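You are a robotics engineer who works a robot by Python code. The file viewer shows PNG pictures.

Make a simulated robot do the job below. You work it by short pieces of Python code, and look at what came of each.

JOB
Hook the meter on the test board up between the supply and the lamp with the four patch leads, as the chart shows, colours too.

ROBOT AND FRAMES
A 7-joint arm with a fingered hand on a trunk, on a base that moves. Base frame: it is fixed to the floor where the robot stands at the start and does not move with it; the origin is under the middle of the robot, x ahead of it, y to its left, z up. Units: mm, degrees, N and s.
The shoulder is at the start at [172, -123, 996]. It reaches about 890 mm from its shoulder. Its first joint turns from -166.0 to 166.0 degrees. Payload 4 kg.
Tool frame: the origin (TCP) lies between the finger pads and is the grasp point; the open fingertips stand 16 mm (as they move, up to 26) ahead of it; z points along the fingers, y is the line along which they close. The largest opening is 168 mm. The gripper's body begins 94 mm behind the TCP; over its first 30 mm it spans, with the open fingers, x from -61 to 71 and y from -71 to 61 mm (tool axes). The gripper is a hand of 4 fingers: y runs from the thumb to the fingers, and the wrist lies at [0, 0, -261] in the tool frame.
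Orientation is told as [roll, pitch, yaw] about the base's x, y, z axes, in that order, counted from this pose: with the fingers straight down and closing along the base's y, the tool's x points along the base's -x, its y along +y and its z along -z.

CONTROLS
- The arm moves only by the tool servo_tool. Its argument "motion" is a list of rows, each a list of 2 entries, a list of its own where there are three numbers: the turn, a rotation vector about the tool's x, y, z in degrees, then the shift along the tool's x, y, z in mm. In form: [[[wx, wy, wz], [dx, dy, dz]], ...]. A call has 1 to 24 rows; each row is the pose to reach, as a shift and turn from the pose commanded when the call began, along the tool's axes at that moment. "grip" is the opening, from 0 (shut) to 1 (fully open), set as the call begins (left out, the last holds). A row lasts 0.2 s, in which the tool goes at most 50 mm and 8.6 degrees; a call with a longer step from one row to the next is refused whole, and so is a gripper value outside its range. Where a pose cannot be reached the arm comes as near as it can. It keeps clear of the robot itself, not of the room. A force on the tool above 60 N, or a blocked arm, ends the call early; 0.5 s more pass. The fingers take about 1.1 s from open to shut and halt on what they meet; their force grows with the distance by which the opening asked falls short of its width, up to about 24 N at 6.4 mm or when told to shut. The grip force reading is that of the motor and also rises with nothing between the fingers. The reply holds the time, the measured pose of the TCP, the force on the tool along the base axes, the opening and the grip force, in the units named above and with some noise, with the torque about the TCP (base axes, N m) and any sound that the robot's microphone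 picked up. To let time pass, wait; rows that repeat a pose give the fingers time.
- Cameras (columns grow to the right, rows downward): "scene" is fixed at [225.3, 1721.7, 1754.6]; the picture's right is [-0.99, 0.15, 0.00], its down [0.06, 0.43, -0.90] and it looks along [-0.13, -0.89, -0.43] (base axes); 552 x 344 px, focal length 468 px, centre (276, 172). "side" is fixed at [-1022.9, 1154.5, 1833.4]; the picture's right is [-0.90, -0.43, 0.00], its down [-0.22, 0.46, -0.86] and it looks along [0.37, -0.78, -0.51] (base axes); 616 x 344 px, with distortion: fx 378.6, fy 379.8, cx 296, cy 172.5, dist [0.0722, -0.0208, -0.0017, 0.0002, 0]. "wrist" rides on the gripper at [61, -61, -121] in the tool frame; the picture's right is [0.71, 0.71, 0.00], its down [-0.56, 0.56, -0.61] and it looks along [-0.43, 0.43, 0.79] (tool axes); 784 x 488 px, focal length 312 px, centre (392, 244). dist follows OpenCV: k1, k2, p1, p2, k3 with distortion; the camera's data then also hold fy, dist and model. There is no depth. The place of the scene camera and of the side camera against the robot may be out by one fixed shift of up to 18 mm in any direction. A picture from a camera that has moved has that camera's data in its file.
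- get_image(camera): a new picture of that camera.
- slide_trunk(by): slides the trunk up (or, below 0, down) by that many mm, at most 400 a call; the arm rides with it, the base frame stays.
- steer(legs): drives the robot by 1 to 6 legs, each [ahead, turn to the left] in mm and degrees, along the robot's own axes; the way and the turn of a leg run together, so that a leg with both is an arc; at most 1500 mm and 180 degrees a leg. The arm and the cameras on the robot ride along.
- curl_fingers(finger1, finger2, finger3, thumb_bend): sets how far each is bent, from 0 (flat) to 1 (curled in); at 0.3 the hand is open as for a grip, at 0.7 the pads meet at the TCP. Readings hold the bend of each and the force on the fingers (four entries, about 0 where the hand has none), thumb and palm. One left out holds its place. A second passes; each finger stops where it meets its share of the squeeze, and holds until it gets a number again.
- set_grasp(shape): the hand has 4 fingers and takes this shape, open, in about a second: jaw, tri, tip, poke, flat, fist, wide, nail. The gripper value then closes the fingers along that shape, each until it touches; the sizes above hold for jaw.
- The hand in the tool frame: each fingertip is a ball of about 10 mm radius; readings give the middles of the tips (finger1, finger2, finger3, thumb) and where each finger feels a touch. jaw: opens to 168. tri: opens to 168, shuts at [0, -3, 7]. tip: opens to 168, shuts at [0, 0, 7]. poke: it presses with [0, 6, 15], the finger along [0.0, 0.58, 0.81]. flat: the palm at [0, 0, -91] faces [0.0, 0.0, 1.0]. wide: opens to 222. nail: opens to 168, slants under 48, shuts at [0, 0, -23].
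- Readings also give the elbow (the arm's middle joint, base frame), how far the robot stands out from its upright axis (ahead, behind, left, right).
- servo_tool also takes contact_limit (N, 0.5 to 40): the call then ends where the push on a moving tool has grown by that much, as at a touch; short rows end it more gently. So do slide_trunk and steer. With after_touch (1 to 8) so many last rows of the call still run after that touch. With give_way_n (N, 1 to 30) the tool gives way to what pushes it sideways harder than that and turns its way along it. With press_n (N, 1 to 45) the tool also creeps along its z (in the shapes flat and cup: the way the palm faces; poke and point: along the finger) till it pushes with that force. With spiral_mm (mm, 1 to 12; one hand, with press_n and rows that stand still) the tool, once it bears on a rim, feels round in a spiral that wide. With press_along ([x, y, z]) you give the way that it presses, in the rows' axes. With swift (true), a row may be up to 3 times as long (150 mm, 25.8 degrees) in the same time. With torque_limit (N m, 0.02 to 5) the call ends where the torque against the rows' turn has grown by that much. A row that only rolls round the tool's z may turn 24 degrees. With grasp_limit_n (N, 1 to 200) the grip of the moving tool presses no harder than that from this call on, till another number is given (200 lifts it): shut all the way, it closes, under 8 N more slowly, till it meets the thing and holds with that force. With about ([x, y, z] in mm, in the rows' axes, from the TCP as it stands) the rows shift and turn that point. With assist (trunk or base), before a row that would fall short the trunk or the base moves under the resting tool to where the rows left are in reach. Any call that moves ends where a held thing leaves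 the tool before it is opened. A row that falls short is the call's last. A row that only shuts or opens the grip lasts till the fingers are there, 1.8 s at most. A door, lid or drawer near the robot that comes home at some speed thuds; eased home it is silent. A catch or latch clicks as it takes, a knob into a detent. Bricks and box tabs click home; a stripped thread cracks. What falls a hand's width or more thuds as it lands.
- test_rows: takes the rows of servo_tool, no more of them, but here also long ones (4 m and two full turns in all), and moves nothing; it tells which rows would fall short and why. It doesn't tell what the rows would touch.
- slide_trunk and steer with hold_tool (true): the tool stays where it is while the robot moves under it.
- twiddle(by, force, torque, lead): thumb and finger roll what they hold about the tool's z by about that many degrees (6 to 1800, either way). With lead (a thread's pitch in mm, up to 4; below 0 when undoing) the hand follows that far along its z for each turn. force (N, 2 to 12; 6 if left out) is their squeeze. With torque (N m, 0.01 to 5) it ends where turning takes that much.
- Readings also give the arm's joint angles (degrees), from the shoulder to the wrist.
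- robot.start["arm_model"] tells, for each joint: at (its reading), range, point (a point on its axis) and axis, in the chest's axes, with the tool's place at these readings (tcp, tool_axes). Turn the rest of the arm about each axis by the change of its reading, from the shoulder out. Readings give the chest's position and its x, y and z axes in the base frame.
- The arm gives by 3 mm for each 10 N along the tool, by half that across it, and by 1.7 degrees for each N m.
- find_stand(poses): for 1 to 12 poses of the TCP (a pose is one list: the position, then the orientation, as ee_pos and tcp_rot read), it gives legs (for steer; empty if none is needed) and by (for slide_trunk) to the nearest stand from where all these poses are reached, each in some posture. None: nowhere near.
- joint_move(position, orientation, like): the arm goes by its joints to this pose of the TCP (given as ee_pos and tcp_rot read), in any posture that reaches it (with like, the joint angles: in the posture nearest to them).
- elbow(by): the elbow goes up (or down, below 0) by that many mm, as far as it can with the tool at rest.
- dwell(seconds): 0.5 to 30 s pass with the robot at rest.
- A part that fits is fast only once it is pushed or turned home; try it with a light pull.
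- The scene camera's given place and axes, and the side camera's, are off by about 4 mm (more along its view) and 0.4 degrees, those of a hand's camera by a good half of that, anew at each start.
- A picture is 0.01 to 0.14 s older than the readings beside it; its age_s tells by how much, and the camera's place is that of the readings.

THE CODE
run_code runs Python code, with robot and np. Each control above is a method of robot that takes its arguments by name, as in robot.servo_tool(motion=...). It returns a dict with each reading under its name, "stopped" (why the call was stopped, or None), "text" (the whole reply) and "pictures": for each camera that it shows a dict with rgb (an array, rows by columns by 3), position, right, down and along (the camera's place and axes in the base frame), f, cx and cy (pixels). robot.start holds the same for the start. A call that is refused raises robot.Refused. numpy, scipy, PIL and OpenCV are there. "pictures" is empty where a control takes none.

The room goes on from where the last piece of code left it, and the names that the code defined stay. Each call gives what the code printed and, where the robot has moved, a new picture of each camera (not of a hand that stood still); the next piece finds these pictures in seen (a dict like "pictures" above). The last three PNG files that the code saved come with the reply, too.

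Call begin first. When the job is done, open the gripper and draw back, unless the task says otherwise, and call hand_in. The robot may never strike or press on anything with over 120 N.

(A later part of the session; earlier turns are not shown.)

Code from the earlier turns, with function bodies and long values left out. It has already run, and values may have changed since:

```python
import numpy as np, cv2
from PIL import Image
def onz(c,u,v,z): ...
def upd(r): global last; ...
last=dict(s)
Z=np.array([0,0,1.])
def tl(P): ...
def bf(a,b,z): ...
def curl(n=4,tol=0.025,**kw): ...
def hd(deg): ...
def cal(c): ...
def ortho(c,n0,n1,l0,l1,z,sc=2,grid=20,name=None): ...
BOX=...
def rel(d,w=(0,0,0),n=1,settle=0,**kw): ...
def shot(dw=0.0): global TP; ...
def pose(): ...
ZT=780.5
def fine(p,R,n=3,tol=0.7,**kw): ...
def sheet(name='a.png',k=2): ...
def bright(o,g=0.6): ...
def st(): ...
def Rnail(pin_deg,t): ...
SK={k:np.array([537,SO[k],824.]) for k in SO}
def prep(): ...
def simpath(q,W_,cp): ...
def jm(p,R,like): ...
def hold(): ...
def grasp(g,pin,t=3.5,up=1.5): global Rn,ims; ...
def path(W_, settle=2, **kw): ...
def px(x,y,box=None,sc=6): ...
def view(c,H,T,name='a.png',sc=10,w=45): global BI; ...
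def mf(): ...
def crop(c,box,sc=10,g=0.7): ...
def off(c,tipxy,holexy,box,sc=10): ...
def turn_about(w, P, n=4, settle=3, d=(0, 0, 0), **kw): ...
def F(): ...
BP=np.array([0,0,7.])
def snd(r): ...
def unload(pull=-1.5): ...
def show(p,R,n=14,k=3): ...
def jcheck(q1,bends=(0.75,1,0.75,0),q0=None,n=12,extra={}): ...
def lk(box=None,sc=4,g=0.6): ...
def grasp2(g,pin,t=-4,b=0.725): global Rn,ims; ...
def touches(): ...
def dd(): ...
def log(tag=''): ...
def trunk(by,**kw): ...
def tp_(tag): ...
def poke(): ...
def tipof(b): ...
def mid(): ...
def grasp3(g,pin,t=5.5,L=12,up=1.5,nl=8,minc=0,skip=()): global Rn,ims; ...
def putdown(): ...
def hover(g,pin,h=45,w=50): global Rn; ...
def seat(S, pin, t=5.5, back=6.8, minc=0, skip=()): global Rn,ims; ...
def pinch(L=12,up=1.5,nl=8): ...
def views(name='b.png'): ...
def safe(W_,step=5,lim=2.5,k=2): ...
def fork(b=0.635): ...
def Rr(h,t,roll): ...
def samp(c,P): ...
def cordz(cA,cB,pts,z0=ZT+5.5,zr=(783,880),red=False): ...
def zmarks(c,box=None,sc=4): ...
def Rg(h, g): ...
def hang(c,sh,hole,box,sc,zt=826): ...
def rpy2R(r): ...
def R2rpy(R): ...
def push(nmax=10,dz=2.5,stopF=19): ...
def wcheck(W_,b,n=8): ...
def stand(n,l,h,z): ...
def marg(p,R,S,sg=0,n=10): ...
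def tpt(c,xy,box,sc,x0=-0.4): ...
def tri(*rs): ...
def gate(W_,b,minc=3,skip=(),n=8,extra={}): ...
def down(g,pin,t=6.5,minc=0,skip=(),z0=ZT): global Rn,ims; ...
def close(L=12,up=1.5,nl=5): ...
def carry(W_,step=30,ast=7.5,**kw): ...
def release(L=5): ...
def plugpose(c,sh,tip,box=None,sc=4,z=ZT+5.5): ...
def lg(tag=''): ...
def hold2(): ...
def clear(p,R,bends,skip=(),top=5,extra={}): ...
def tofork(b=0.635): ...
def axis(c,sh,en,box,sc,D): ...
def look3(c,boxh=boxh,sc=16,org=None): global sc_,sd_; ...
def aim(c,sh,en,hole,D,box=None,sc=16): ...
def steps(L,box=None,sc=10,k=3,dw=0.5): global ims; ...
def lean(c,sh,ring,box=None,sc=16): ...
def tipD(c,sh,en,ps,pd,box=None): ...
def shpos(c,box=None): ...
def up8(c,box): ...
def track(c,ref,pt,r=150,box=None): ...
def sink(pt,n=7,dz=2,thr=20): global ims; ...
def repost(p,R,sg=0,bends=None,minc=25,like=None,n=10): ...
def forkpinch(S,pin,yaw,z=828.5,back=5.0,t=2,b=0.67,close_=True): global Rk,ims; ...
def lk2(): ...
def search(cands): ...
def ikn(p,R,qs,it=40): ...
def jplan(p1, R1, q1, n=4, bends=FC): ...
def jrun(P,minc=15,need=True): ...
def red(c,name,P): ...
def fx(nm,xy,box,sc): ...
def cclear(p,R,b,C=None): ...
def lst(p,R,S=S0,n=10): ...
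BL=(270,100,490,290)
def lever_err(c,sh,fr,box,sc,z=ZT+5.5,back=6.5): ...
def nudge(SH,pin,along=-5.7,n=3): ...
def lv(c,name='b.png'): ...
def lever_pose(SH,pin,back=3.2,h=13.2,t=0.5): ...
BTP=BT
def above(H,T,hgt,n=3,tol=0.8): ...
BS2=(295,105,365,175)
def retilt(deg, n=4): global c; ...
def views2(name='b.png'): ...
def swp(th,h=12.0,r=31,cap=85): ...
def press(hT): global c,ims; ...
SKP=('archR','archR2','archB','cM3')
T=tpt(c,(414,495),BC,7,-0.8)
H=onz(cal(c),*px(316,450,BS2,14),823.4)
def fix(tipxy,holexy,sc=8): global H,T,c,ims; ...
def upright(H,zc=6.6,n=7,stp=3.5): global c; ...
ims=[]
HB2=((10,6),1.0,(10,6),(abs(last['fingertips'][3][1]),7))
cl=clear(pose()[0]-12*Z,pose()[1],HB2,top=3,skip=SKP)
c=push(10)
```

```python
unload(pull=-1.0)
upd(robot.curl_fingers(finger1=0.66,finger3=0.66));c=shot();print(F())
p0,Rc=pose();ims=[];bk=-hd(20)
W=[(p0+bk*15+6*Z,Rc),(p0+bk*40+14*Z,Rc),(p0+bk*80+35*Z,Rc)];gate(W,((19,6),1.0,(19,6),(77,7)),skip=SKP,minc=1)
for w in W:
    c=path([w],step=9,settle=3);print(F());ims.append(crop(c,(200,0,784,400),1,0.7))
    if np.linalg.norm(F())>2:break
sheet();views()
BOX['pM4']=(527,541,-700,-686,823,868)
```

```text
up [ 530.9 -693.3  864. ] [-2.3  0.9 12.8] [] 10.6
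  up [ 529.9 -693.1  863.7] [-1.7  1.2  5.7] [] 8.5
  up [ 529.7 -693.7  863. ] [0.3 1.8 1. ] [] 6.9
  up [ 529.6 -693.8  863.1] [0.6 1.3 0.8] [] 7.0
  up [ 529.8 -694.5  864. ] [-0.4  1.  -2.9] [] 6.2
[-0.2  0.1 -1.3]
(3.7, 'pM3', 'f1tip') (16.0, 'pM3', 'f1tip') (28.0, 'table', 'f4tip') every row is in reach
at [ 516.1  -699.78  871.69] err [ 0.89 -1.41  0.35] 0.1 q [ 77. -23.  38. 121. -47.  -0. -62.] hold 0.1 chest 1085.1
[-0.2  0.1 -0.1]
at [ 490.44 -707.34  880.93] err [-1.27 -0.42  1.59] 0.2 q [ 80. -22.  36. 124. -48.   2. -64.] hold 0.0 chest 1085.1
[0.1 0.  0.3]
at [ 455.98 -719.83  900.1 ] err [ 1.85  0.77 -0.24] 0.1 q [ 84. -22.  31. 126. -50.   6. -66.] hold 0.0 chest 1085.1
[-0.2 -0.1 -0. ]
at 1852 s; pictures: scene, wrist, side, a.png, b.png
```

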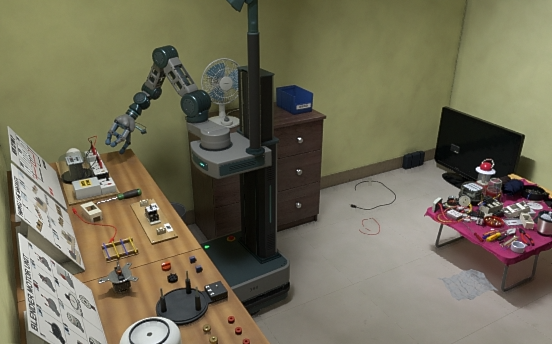

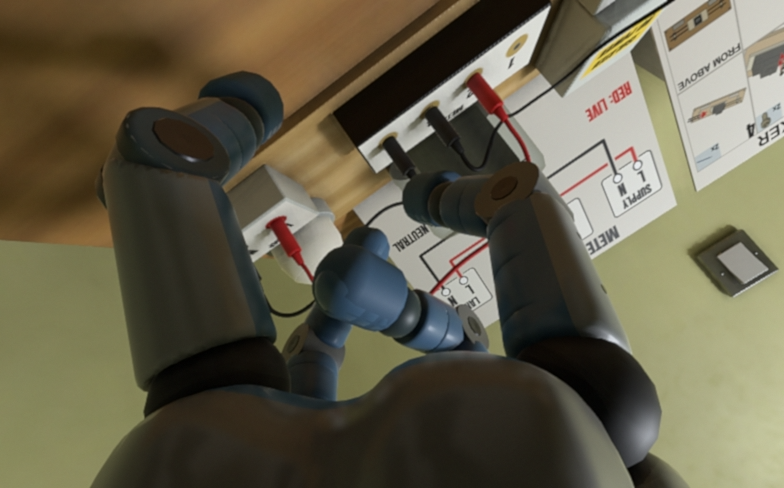

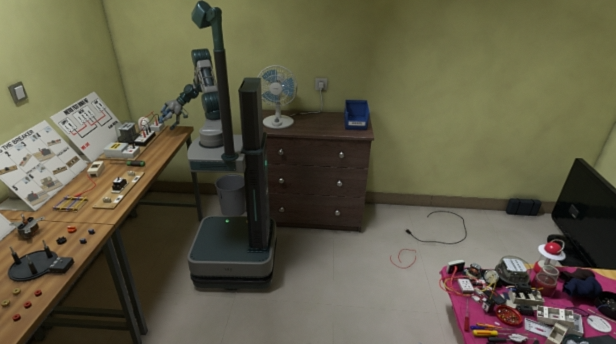

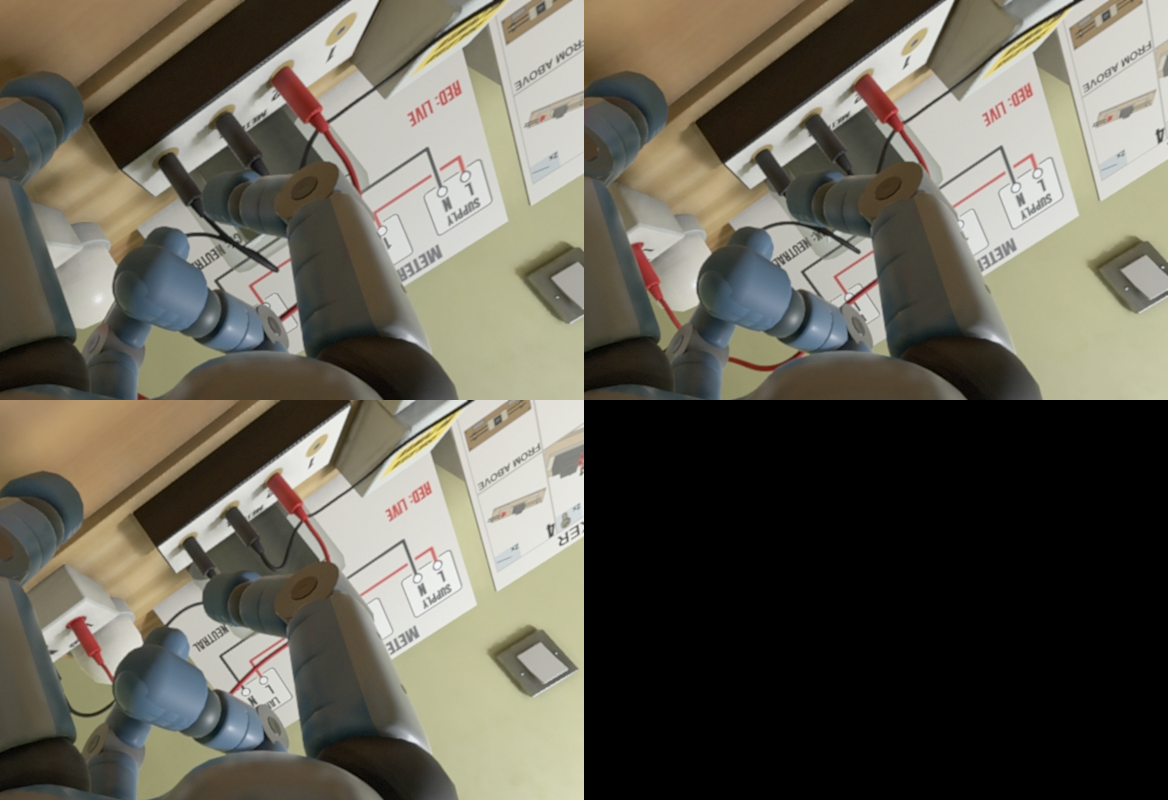

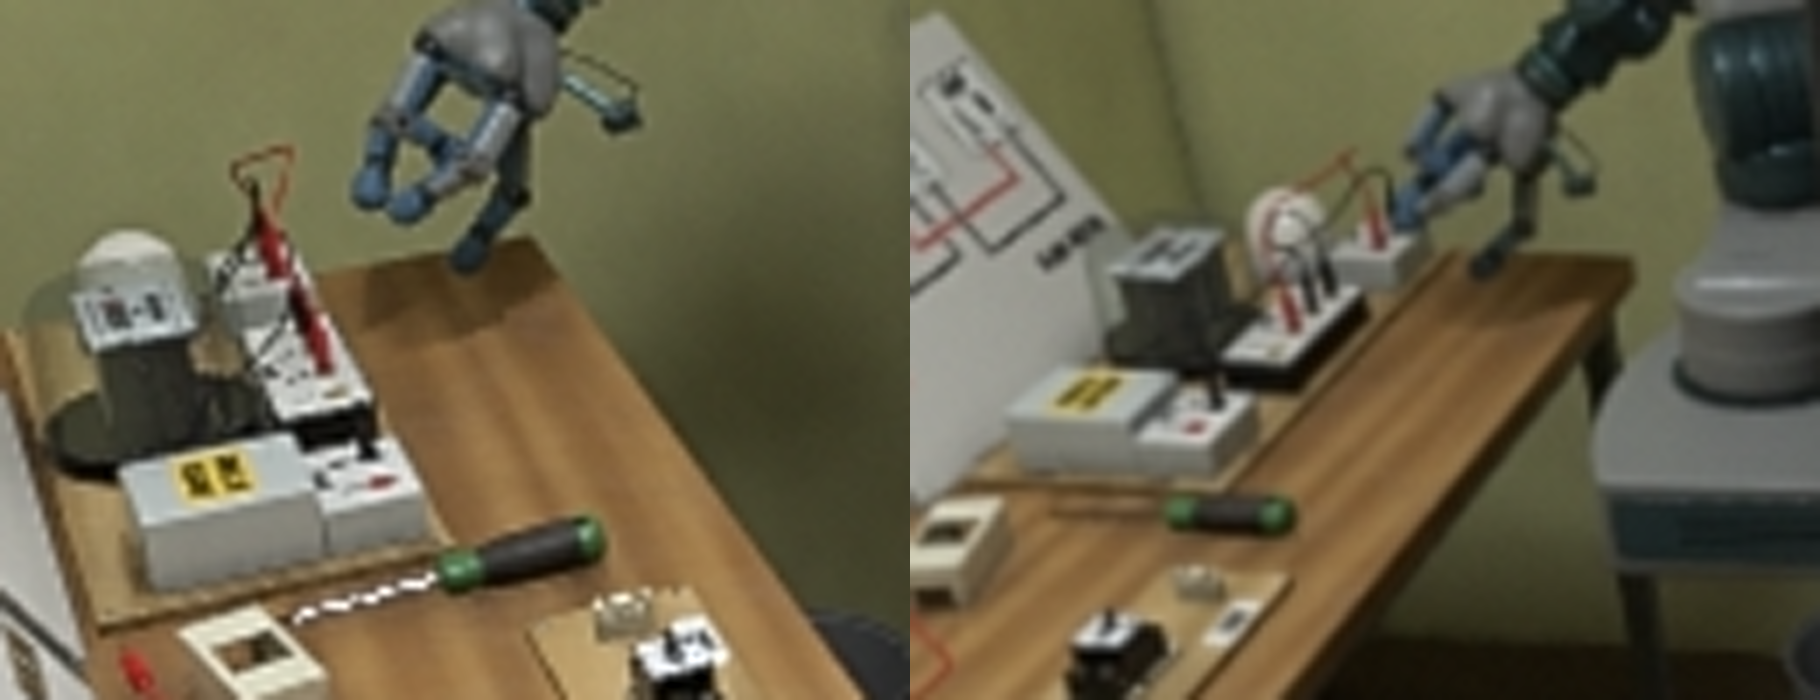

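```python
import types
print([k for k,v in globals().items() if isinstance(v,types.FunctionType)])
print(last['text'][-500:])
Rr=Rnail(-105,1.7);pr=bf(618,-50,800)
for st_ in((-21,-392),(20,-392),(50,-392),(0,-300),(30,-300),(0,-200),(30,-200)):
    S_=stand(*st_,2.5,1050);out=[marg(pr,Rr,S_,0,n=5)]
    for nm in('M1','SL'):
        R=Rnail(-22,-51);out.append(marg(bf(*SK[nm])+45*Z-R@BP,R,S_,0,n=5))
    print(st_,out)
```

```text
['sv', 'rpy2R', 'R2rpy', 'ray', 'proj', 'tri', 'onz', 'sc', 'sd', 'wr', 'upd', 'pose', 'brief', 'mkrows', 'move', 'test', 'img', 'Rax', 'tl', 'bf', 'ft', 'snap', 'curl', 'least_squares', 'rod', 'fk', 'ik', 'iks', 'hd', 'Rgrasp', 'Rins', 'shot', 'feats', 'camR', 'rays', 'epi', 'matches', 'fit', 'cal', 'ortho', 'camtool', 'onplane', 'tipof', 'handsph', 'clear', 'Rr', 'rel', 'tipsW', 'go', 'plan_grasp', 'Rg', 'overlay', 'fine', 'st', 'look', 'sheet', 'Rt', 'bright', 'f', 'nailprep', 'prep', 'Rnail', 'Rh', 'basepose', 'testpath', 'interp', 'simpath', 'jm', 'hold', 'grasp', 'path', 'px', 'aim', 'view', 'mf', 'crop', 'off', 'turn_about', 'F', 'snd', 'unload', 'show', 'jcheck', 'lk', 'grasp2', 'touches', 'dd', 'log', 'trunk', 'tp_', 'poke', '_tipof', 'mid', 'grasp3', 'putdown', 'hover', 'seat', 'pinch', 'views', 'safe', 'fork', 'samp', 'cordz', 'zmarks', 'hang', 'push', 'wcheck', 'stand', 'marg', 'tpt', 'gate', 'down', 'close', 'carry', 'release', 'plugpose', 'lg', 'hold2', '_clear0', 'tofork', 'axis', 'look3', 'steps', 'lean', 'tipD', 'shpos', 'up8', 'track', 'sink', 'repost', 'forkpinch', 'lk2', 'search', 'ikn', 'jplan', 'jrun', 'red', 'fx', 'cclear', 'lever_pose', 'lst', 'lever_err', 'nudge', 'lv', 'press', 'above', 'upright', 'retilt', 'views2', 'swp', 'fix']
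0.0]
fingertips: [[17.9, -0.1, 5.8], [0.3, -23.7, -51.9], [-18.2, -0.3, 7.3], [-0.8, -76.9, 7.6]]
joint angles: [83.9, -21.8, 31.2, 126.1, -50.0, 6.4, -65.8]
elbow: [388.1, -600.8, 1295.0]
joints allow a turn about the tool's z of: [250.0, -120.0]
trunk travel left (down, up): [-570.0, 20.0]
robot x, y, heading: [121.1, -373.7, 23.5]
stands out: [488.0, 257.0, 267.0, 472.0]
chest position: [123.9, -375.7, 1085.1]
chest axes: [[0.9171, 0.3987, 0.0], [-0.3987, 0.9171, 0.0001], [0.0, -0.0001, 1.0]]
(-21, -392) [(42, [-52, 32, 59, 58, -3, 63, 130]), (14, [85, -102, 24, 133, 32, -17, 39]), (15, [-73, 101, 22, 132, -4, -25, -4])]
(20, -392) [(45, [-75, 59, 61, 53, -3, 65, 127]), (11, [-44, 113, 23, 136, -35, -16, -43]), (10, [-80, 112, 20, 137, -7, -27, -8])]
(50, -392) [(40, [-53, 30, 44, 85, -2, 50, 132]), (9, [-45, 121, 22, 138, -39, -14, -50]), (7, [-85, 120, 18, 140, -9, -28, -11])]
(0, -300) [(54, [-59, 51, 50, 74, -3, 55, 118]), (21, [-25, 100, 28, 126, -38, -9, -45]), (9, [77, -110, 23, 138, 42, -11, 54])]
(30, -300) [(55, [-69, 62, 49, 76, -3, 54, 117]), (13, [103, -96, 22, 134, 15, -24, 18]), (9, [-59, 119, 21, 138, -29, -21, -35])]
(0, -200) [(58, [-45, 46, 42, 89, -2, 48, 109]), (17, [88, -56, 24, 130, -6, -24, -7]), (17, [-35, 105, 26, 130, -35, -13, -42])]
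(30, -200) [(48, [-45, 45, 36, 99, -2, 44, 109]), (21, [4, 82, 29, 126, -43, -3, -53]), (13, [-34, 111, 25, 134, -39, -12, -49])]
at 1852 s; pictures: none, as the robot has not moved
```

```python
upd(robot.curl_fingers(thumb_bend=0.53,finger1=0.64,finger3=0.64));shot();LB=((22,7),1.0,(22,7),(45.5,7))
BOX['archB']=(520,600,-845,-690,860,915);BOX['cSN']=(535,600,-640,-462,860,905)
c1=[('a',[(bf(440,-700,990),Rnail(10,-25)),(bf(480,-480,1010),Rnail(-20,-5)),(bf(540,-250,990),Rnail(-55,0)),(bf(600,-70,930),Rnail(-100,0))])]
ok=list(search(c1));W=ok[0][1];gate(W,LB);cA=path(W,step=25)
Image.fromarray(bright(ortho(cA,540,720,-180,60,786,sc=5),0.7)).save('a.png')
```

```text
a every row is in reach
(29.1, 'archR2', 'f3tip') (58.7, 'archR2', 'f3tip') (97.3, 'cSN', 'f1tip') (114.6, 'rack', 'f4tip') every row is in reach
at [598.83 -68.42 924.66] err [-1.17  1.58 -5.34] 0.5 q [-19. -12.  43.  68.   1.  70. 133.] hold 0.0 chest 1084.7
at 1860 s; pictures: scene, wrist, side, a.png
```

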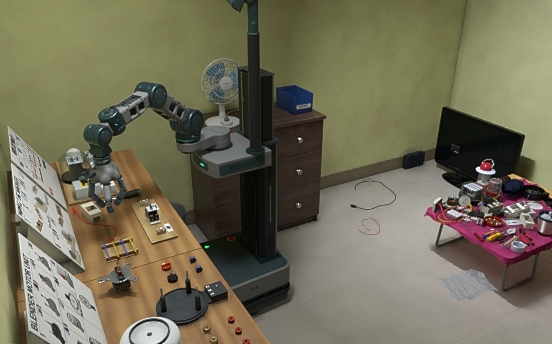

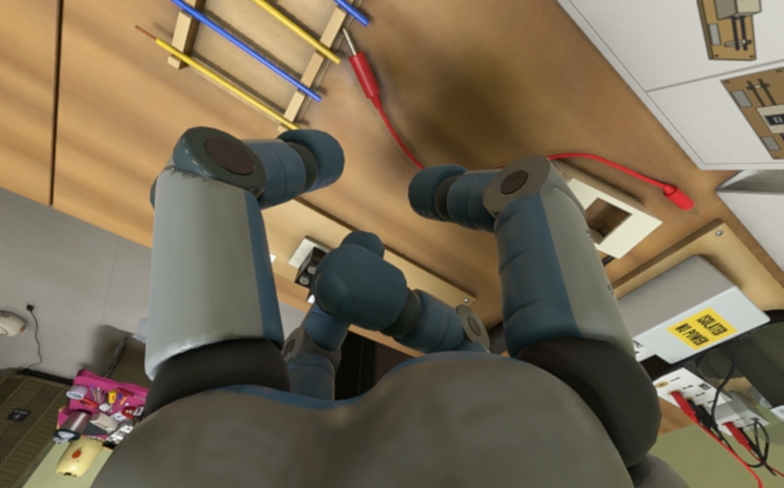

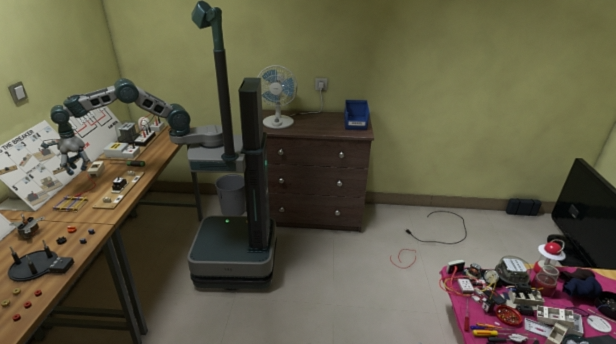

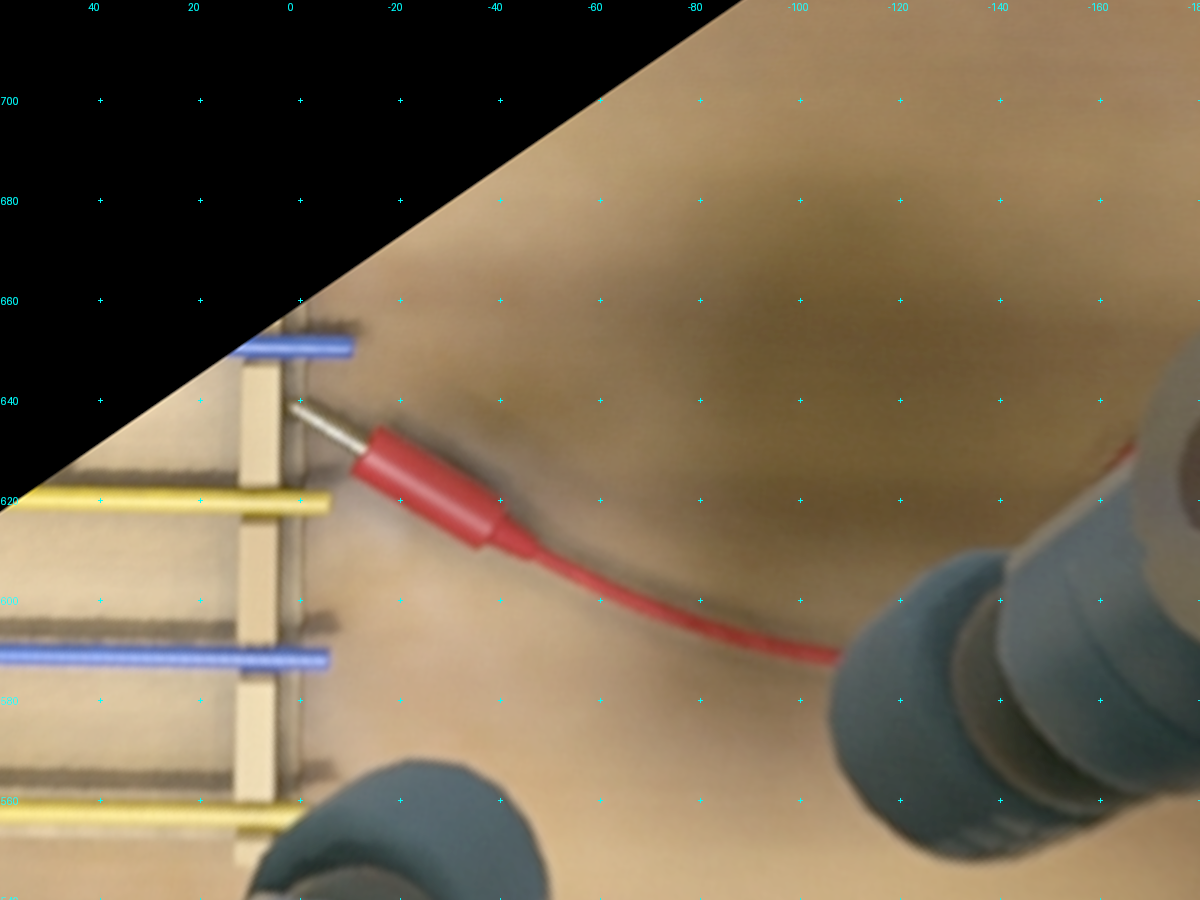

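```python
import inspect
c=shot();print(tl(c['tp']),last['fingertips'],last['bend'])
Image.fromarray(cv2.resize(c['rgb'],None,fx=2,fy=2,interpolation=cv2.INTER_CUBIC)).save('a.png')
ortho(c,520,720,-160,60,ZT+5.5,sc=5,name='b.png');
```

```text
[598.83 -68.42 924.66] [[21.6, 0.0, 6.3], [0.3, -23.7, -51.9], [-22.1, -0.3, 6.8], [-0.3, -45.2, 7.2]] [0.64, 1.0, 0.64, 0.53]
at 1860 s; pictures: a.png, b.png
```

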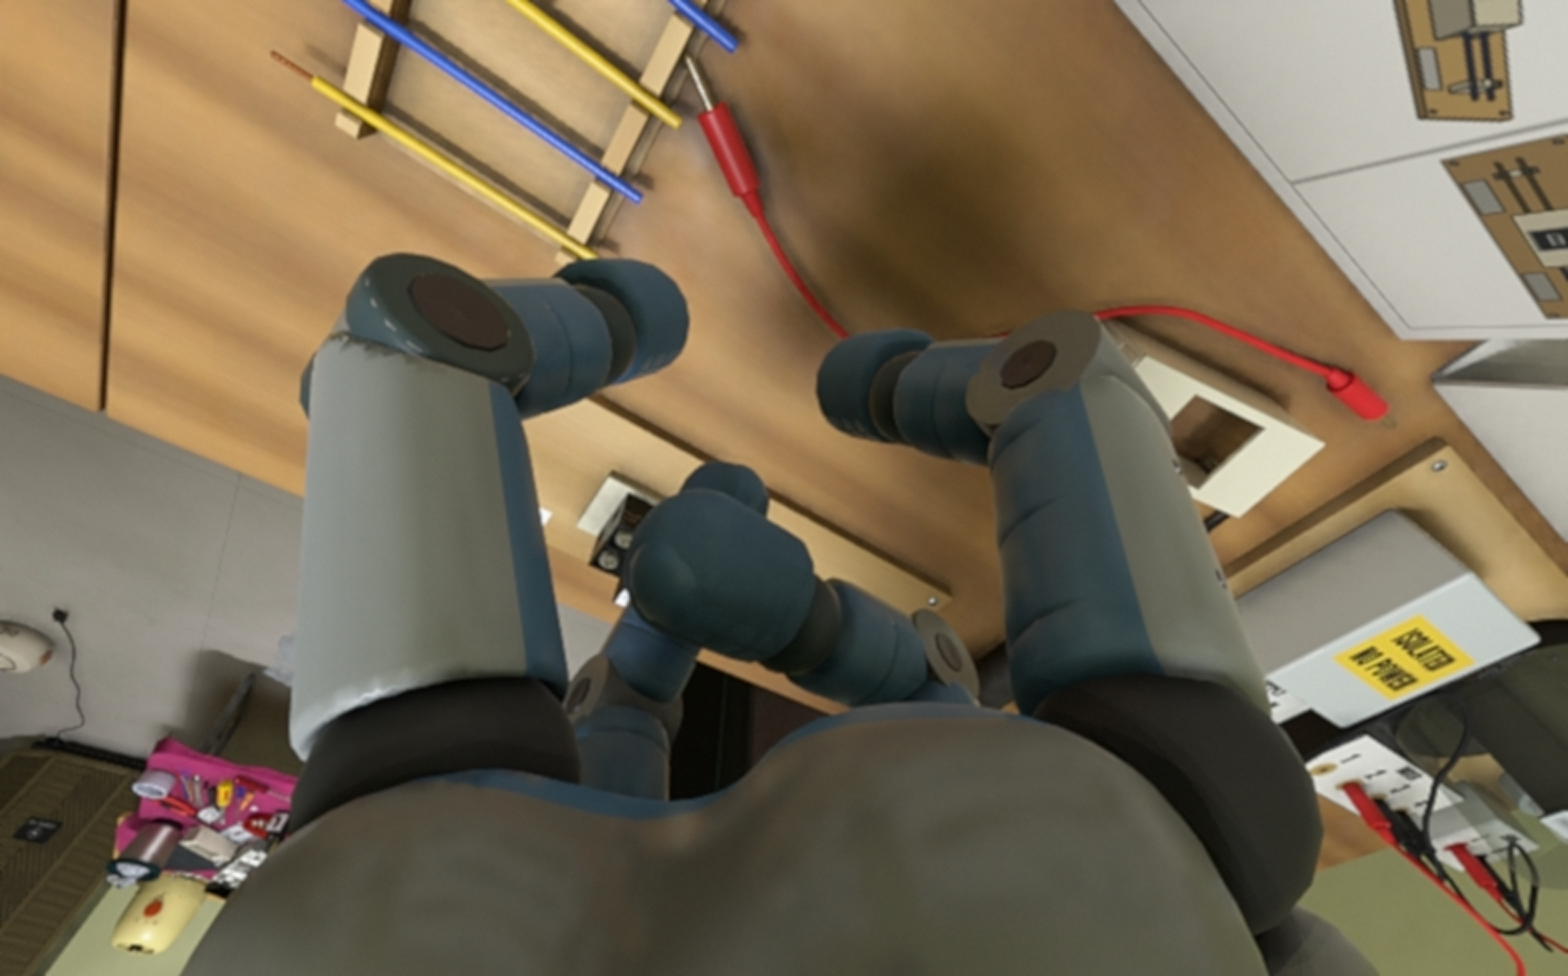

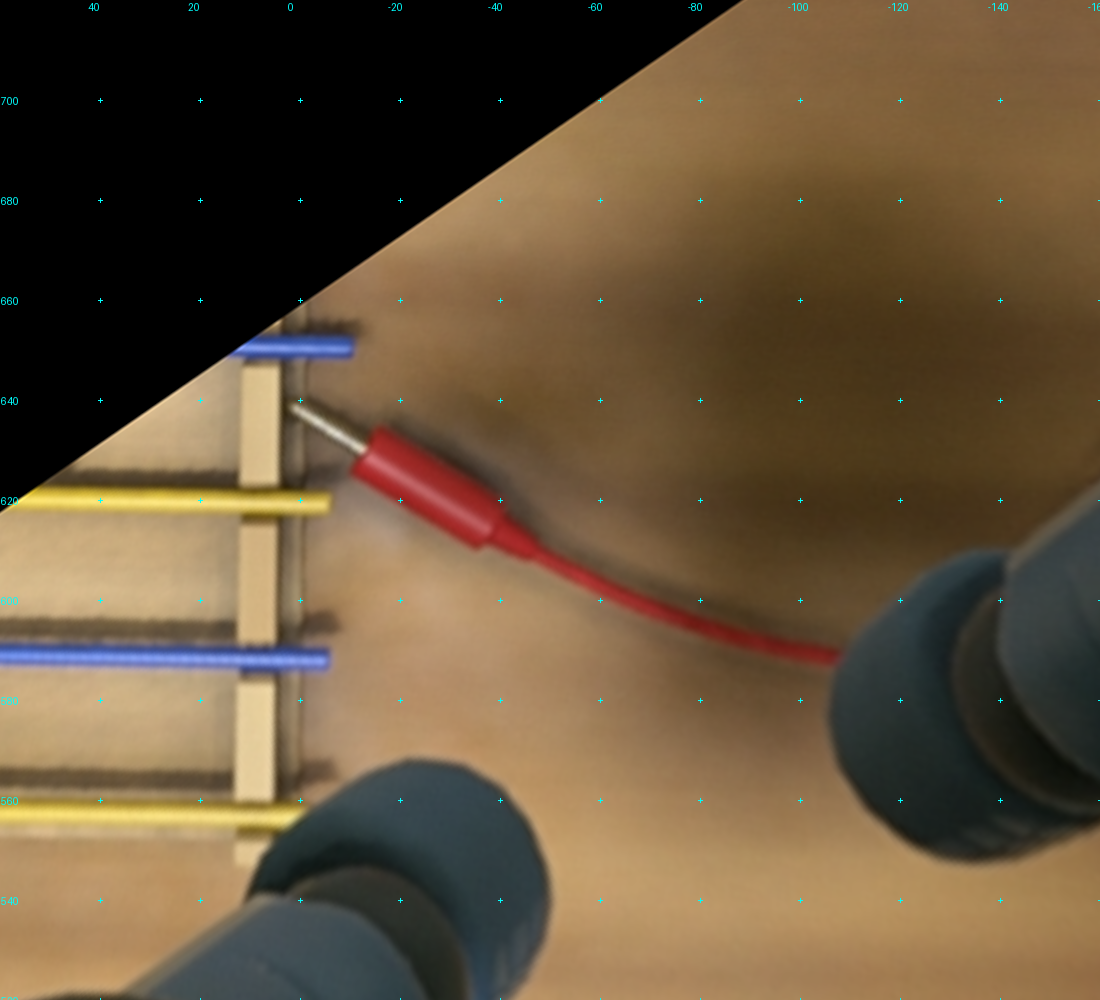

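```python
print(tipof(0.05),tipof(0.64),tipof(0.68))
SHr=bf(613.5,-38.5,ZT+5.5);pin=58
curl(thumb_bend=0.0)
curl(finger1=0.655,finger3=0.655)
R=Rnail(pin+180,0)
G=SHr+7*hd(pin);G[2]=ZT+12
pd_=G-R@np.array([0,0,6.5])
DB=((19,7),1.0,(19,7),0.05)
print(clear(pd_,R,DB))
W=[(pd_+60*Z,R),(pd_+22*Z,R)]
gate(W,DB,3)
c=path(W)
Image.fromarray(crop(c,BL,5)).save('a.png');views2()
```

```text
[119.42 -10.  ] [22.1  7. ] [13.48  7.  ]
fingers gap 102.5 bend [0.64, 1.0, 0.64, 0.06] tips [[21.6, 0.0, 6.3], [0.3, -23.7, -51.9], [-22.1, -0.3, 6.8], [0.5, -114.7, -7.1]] gf 0.1 [0.1, 0.0, 0.0, 0.0, 0.0, 0.0]
fingers gap 115.0 bend [0.65, 1.0, 0.65, 0.0] tips [[19.9, 0.0, 6.3], [0.3, -23.7, -51.9], [-19.5, 0.0, 6.8], [-0.2, -126.2, -15.1]] gf 0.1 [0.0, 0.0, 0.0, 0.0, 0.1, 0.0]
[(2.0, 'table', 'f1tip'), (2.0, 'table', 'f3tip'), (2.4, 'rack', 'f4tip'), (11.0, 'table', 'f3dist0.2'), (50.6, 'chart', 'f4tip')]
(44.9, 'rack', 'f3tip') (12.4, 'rack', 'f3tip') every row is in reach
at [621.15 -31.65 821.61] err [3.94 0.91 0.61] 0.3 q [-25.  -6.  62.  54.  -0.  64. 156.] hold 0.0 chest 1084.7
at 1864 s; pictures: scene, wrist, side, a.png, b.png
```

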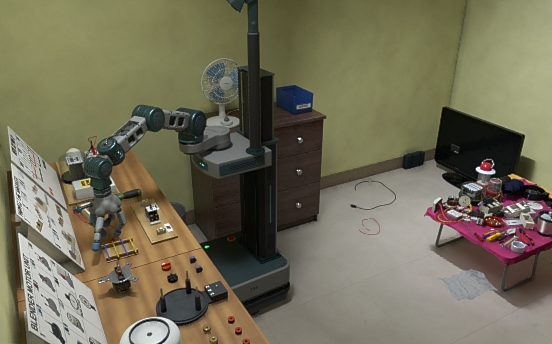

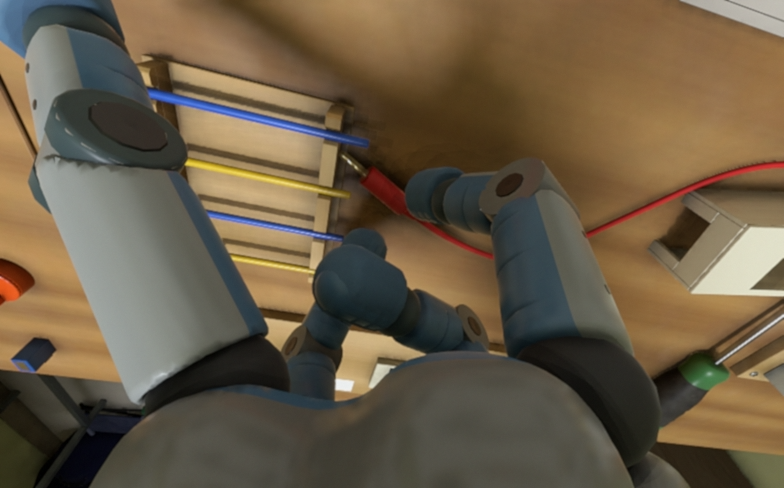

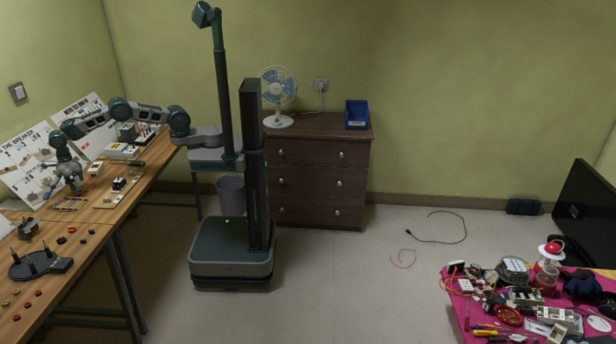

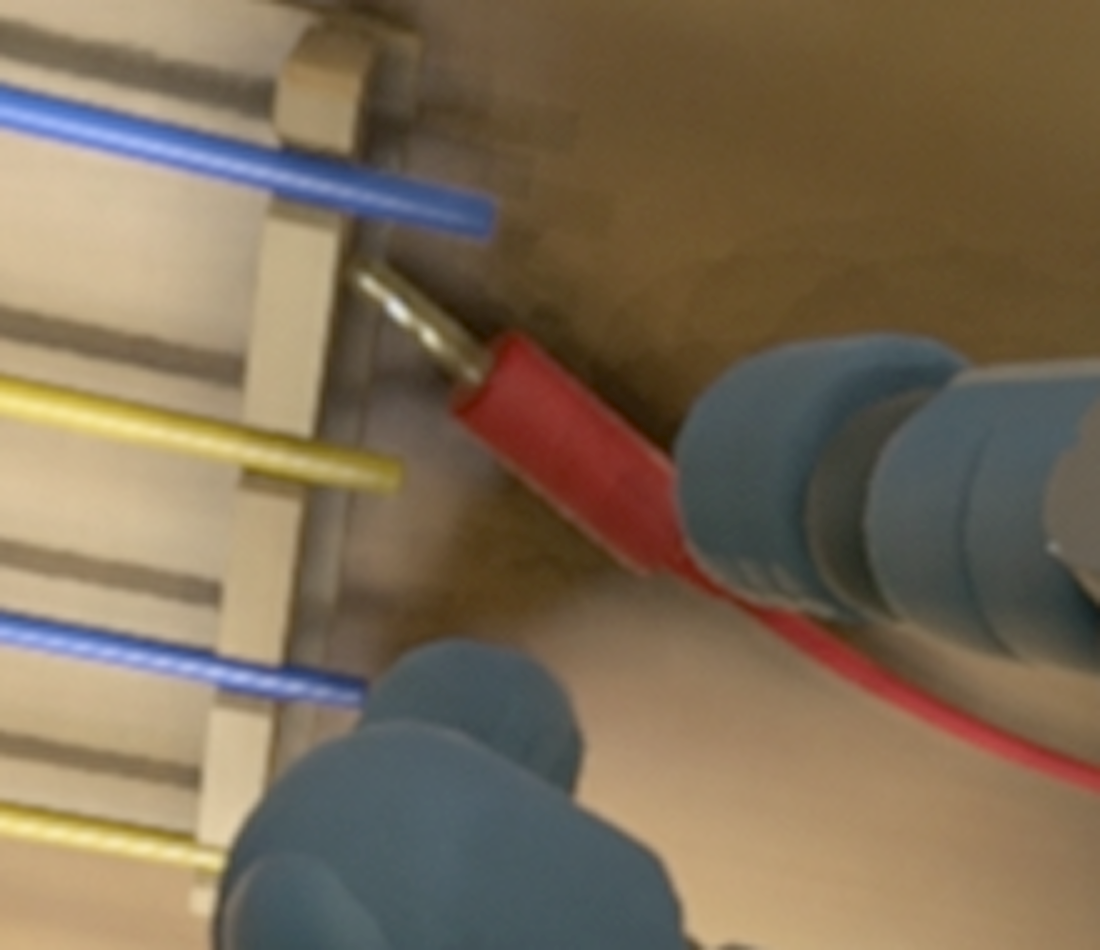

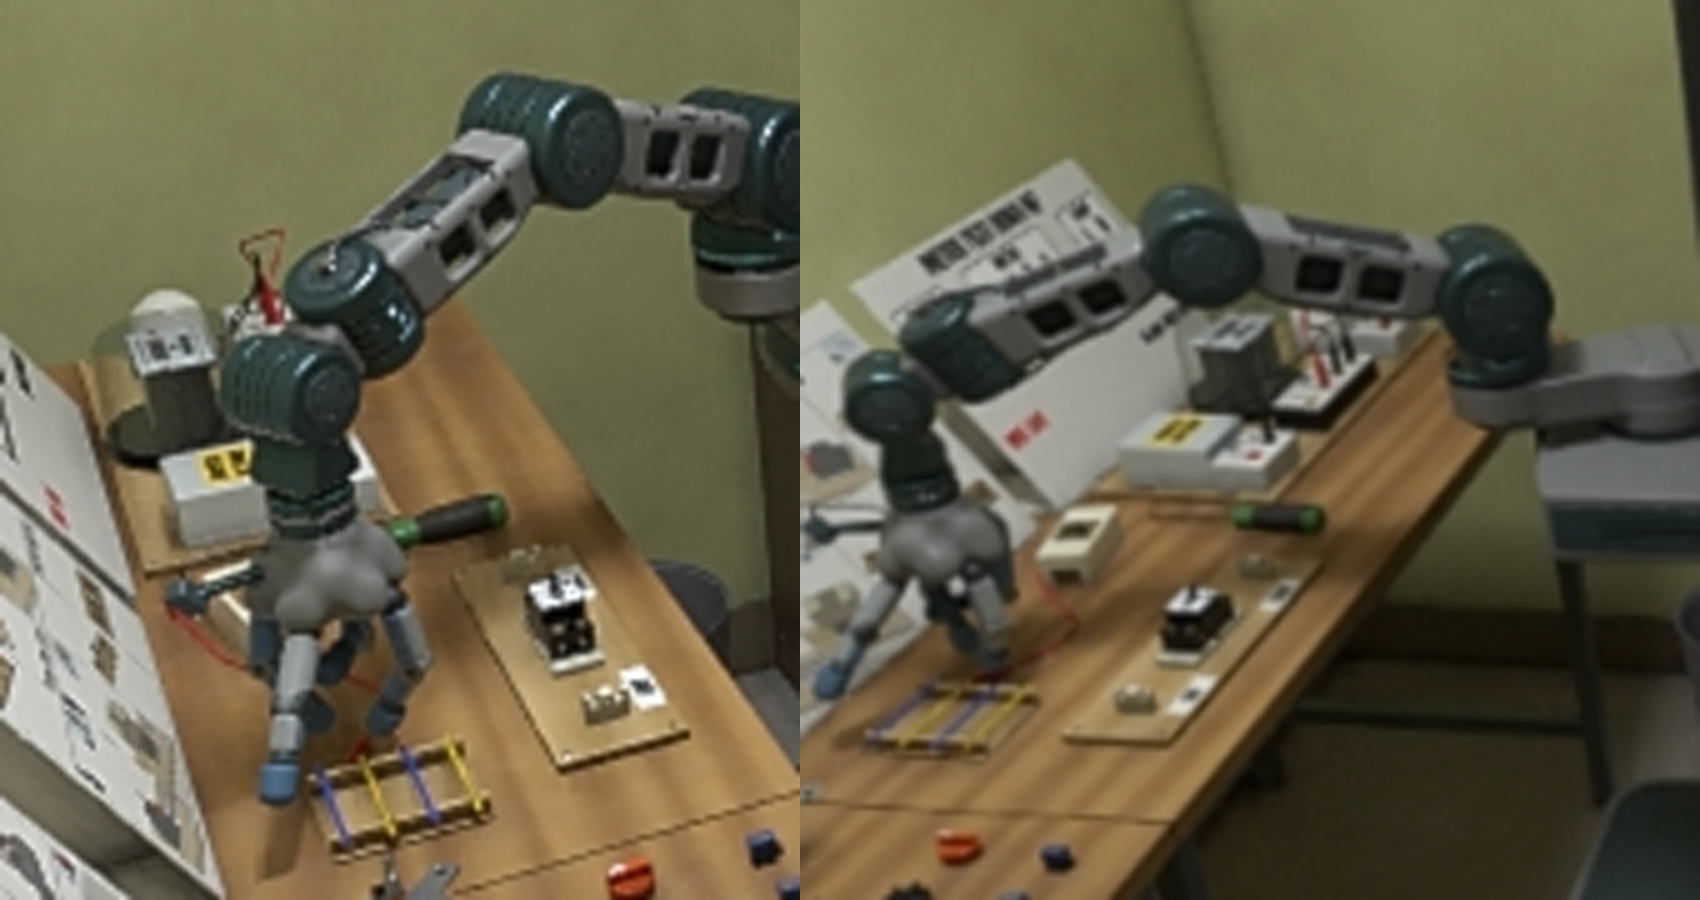

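```python
c=fine(pd_+12*Z,R)
SH,pin=lever_err(c,(690,540),(483,370),BL,5) if False else (SHr,58)
c=shot();Image.fromarray(crop(c,BL,5)).save('a.png')
r=trunk(-11,contact_limit=2.0);print(r['stopped'],F(),last['finger forces'])
c=shot();t=np.array(last['fingertips']);print([tl(c['tp']+c['tR']@x).round(1) for x in t])
Image.fromarray(crop(c,BL,5)).save('b.png')
```

```text
at [617.   -30.23 809.12] err [-0.21  2.34 -1.88] F [0.7, 0.3, 0.1] q [-25.  -6.  62.  56.  -0.  62. 156.] 
None [-0.4 -0.1  0.5] [0.0, 0.1, 0.0, 0.0, 0.0, 0.0]
[array([635.2, -42. , 794.4]), array([631.1, -11.6, 852.7]), array([601.8, -21.3, 793.9]), array([684.7,  75.8, 816. ])]
at 1868 s; pictures: scene, wrist, side, a.png, b.png
```

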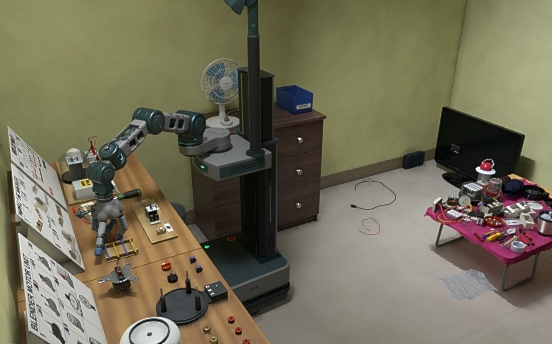

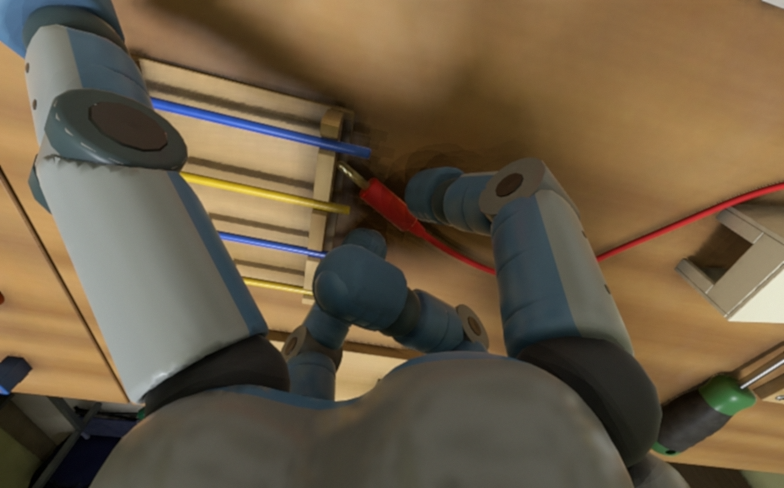

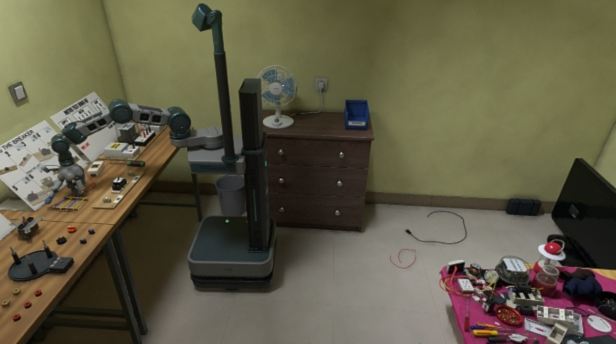

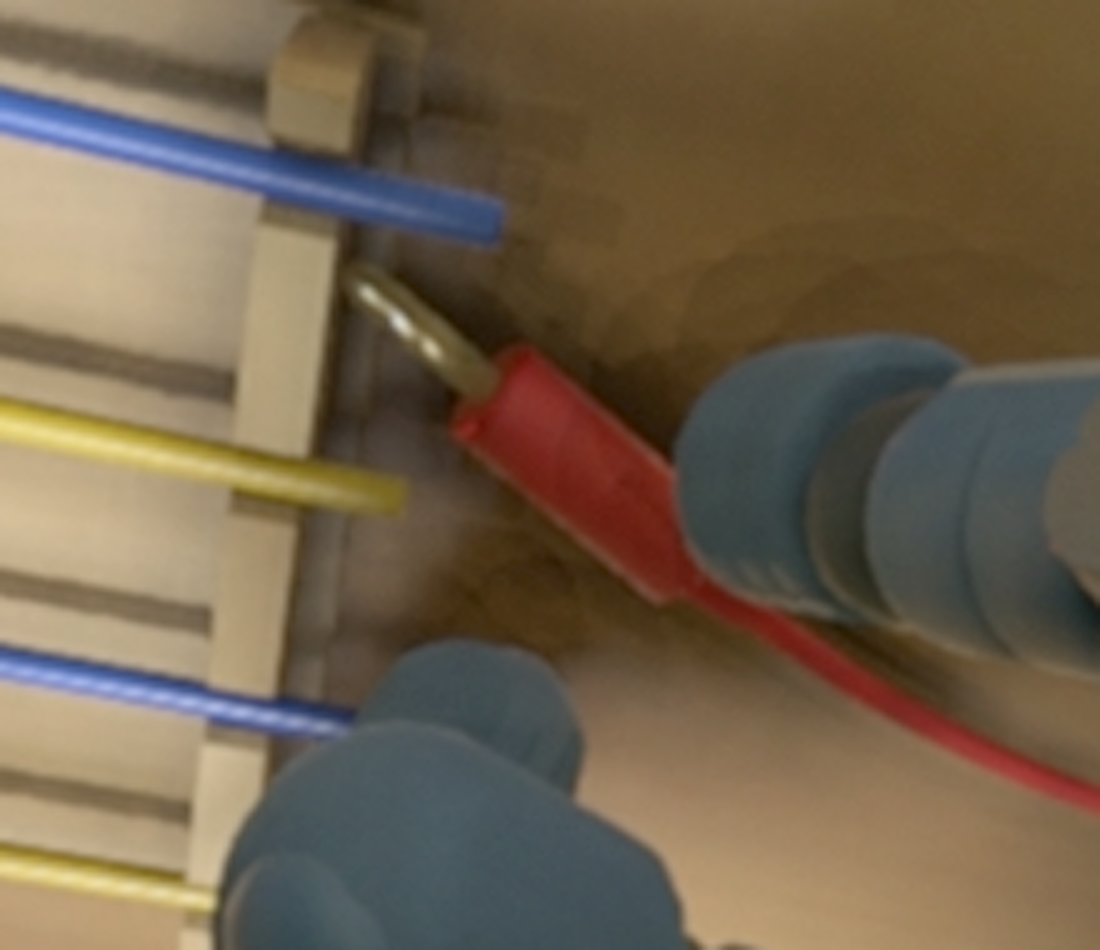

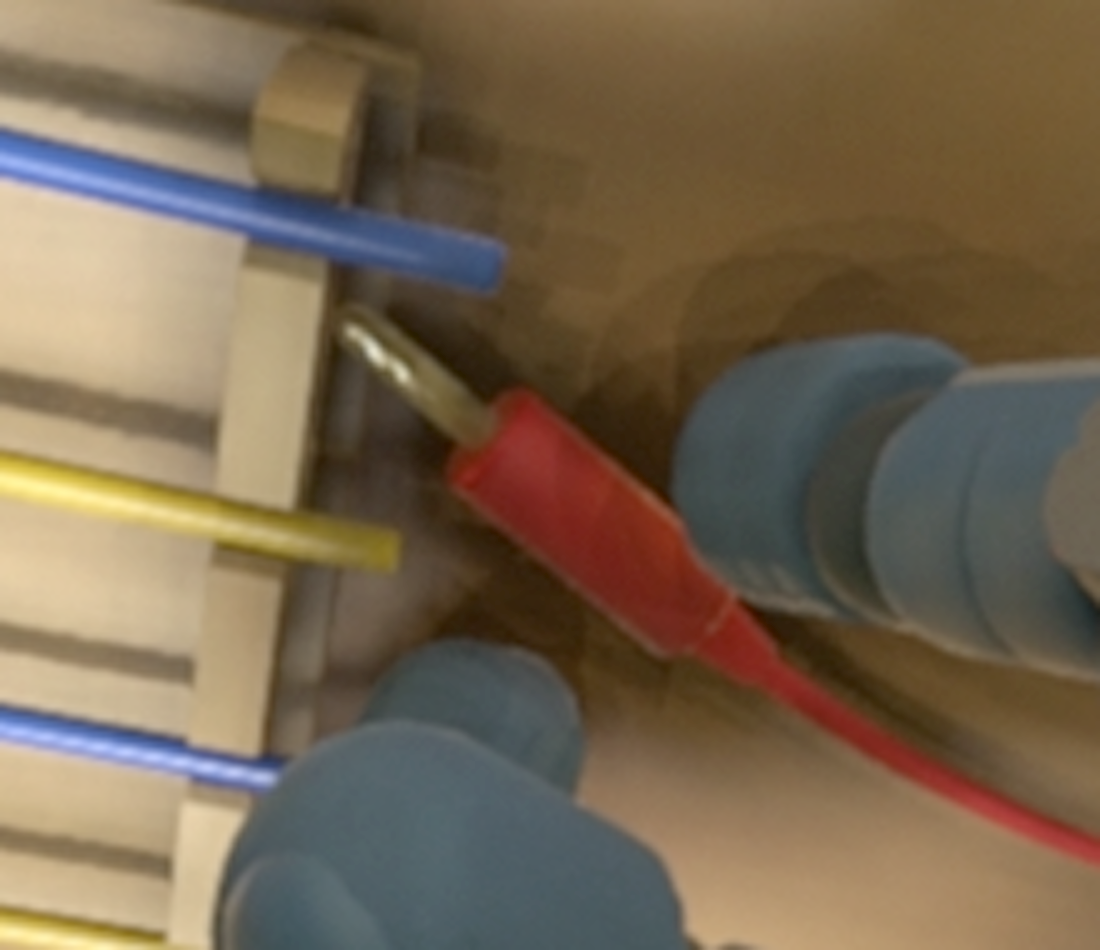

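```python
r=trunk(-1.5,contact_limit=1.6);print(r['stopped'],F())
for b in (0.675,0.69):
    upd(robot.curl_fingers(finger1=b,finger3=b));st()
    if hold()>1.2:break
ims=[crop(shot(),BL,3)]
if hold()>0.4:
    r=rel(-20*hd(58),n=5,settle=1,contact_limit=5);print(r['stopped'],F());st()
c=shot();ims.append(crop(c,BL,3));sheet();t=np.array(last['fingertips']);print([tl(c['tp']+c['tR']@x).round(1) for x in t])
```

```text
None [ 0.1 -0.8 -0.5]
  tips [[16.4, -0.4, 5.7], [0.3, -23.7, -51.9], [-16.3, -0.4, 7.1], [-0.2, -126.2, -15.1]] ff [0.1, 0.1, 0.0, 0.0, 0.0] gf 0.1 F [-0.2, 0.2, -0.1] [-0.19, -0.1, 0.08] 
  touch 
  tips [[11.5, 0.0, 7.7], [0.3, -23.7, -51.9], [-13.1, -0.4, 7.6], [-0.2, -126.2, -15.1]] ff [5.7, 0.0, 4.0, 0.0, 0.0] gf 5.0 F [0.5, -0.3, 2.7] [0.55, -0.28, 1.55] 
  touch [[5.6, -0.2, 11.7], -, [-6.5, 0.0, 10.9], -]
None [0.1 1.2 3.8]
  tips [[13.1, -0.2, 8.3], [0.3, -23.7, -51.9], [-10.6, 0.1, 5.9], [-0.2, -126.2, -15.1]] ff [5.7, 0.0, 4.6, 0.0, 0.0] gf 5.5 F [-0.3, 1.2, 3.8] None 
  touch [[8.9, 0.2, 12.6], -, [-4.3, -0.5, 8.3], -]
[array([618.1, -56.2, 790.3]), array([619.6, -29.6, 850.5]), array([597.9, -44. , 792.7]), array([673.4,  57.7, 813.9])]
at 1872 s; pictures: scene, wrist, side, a.png
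```

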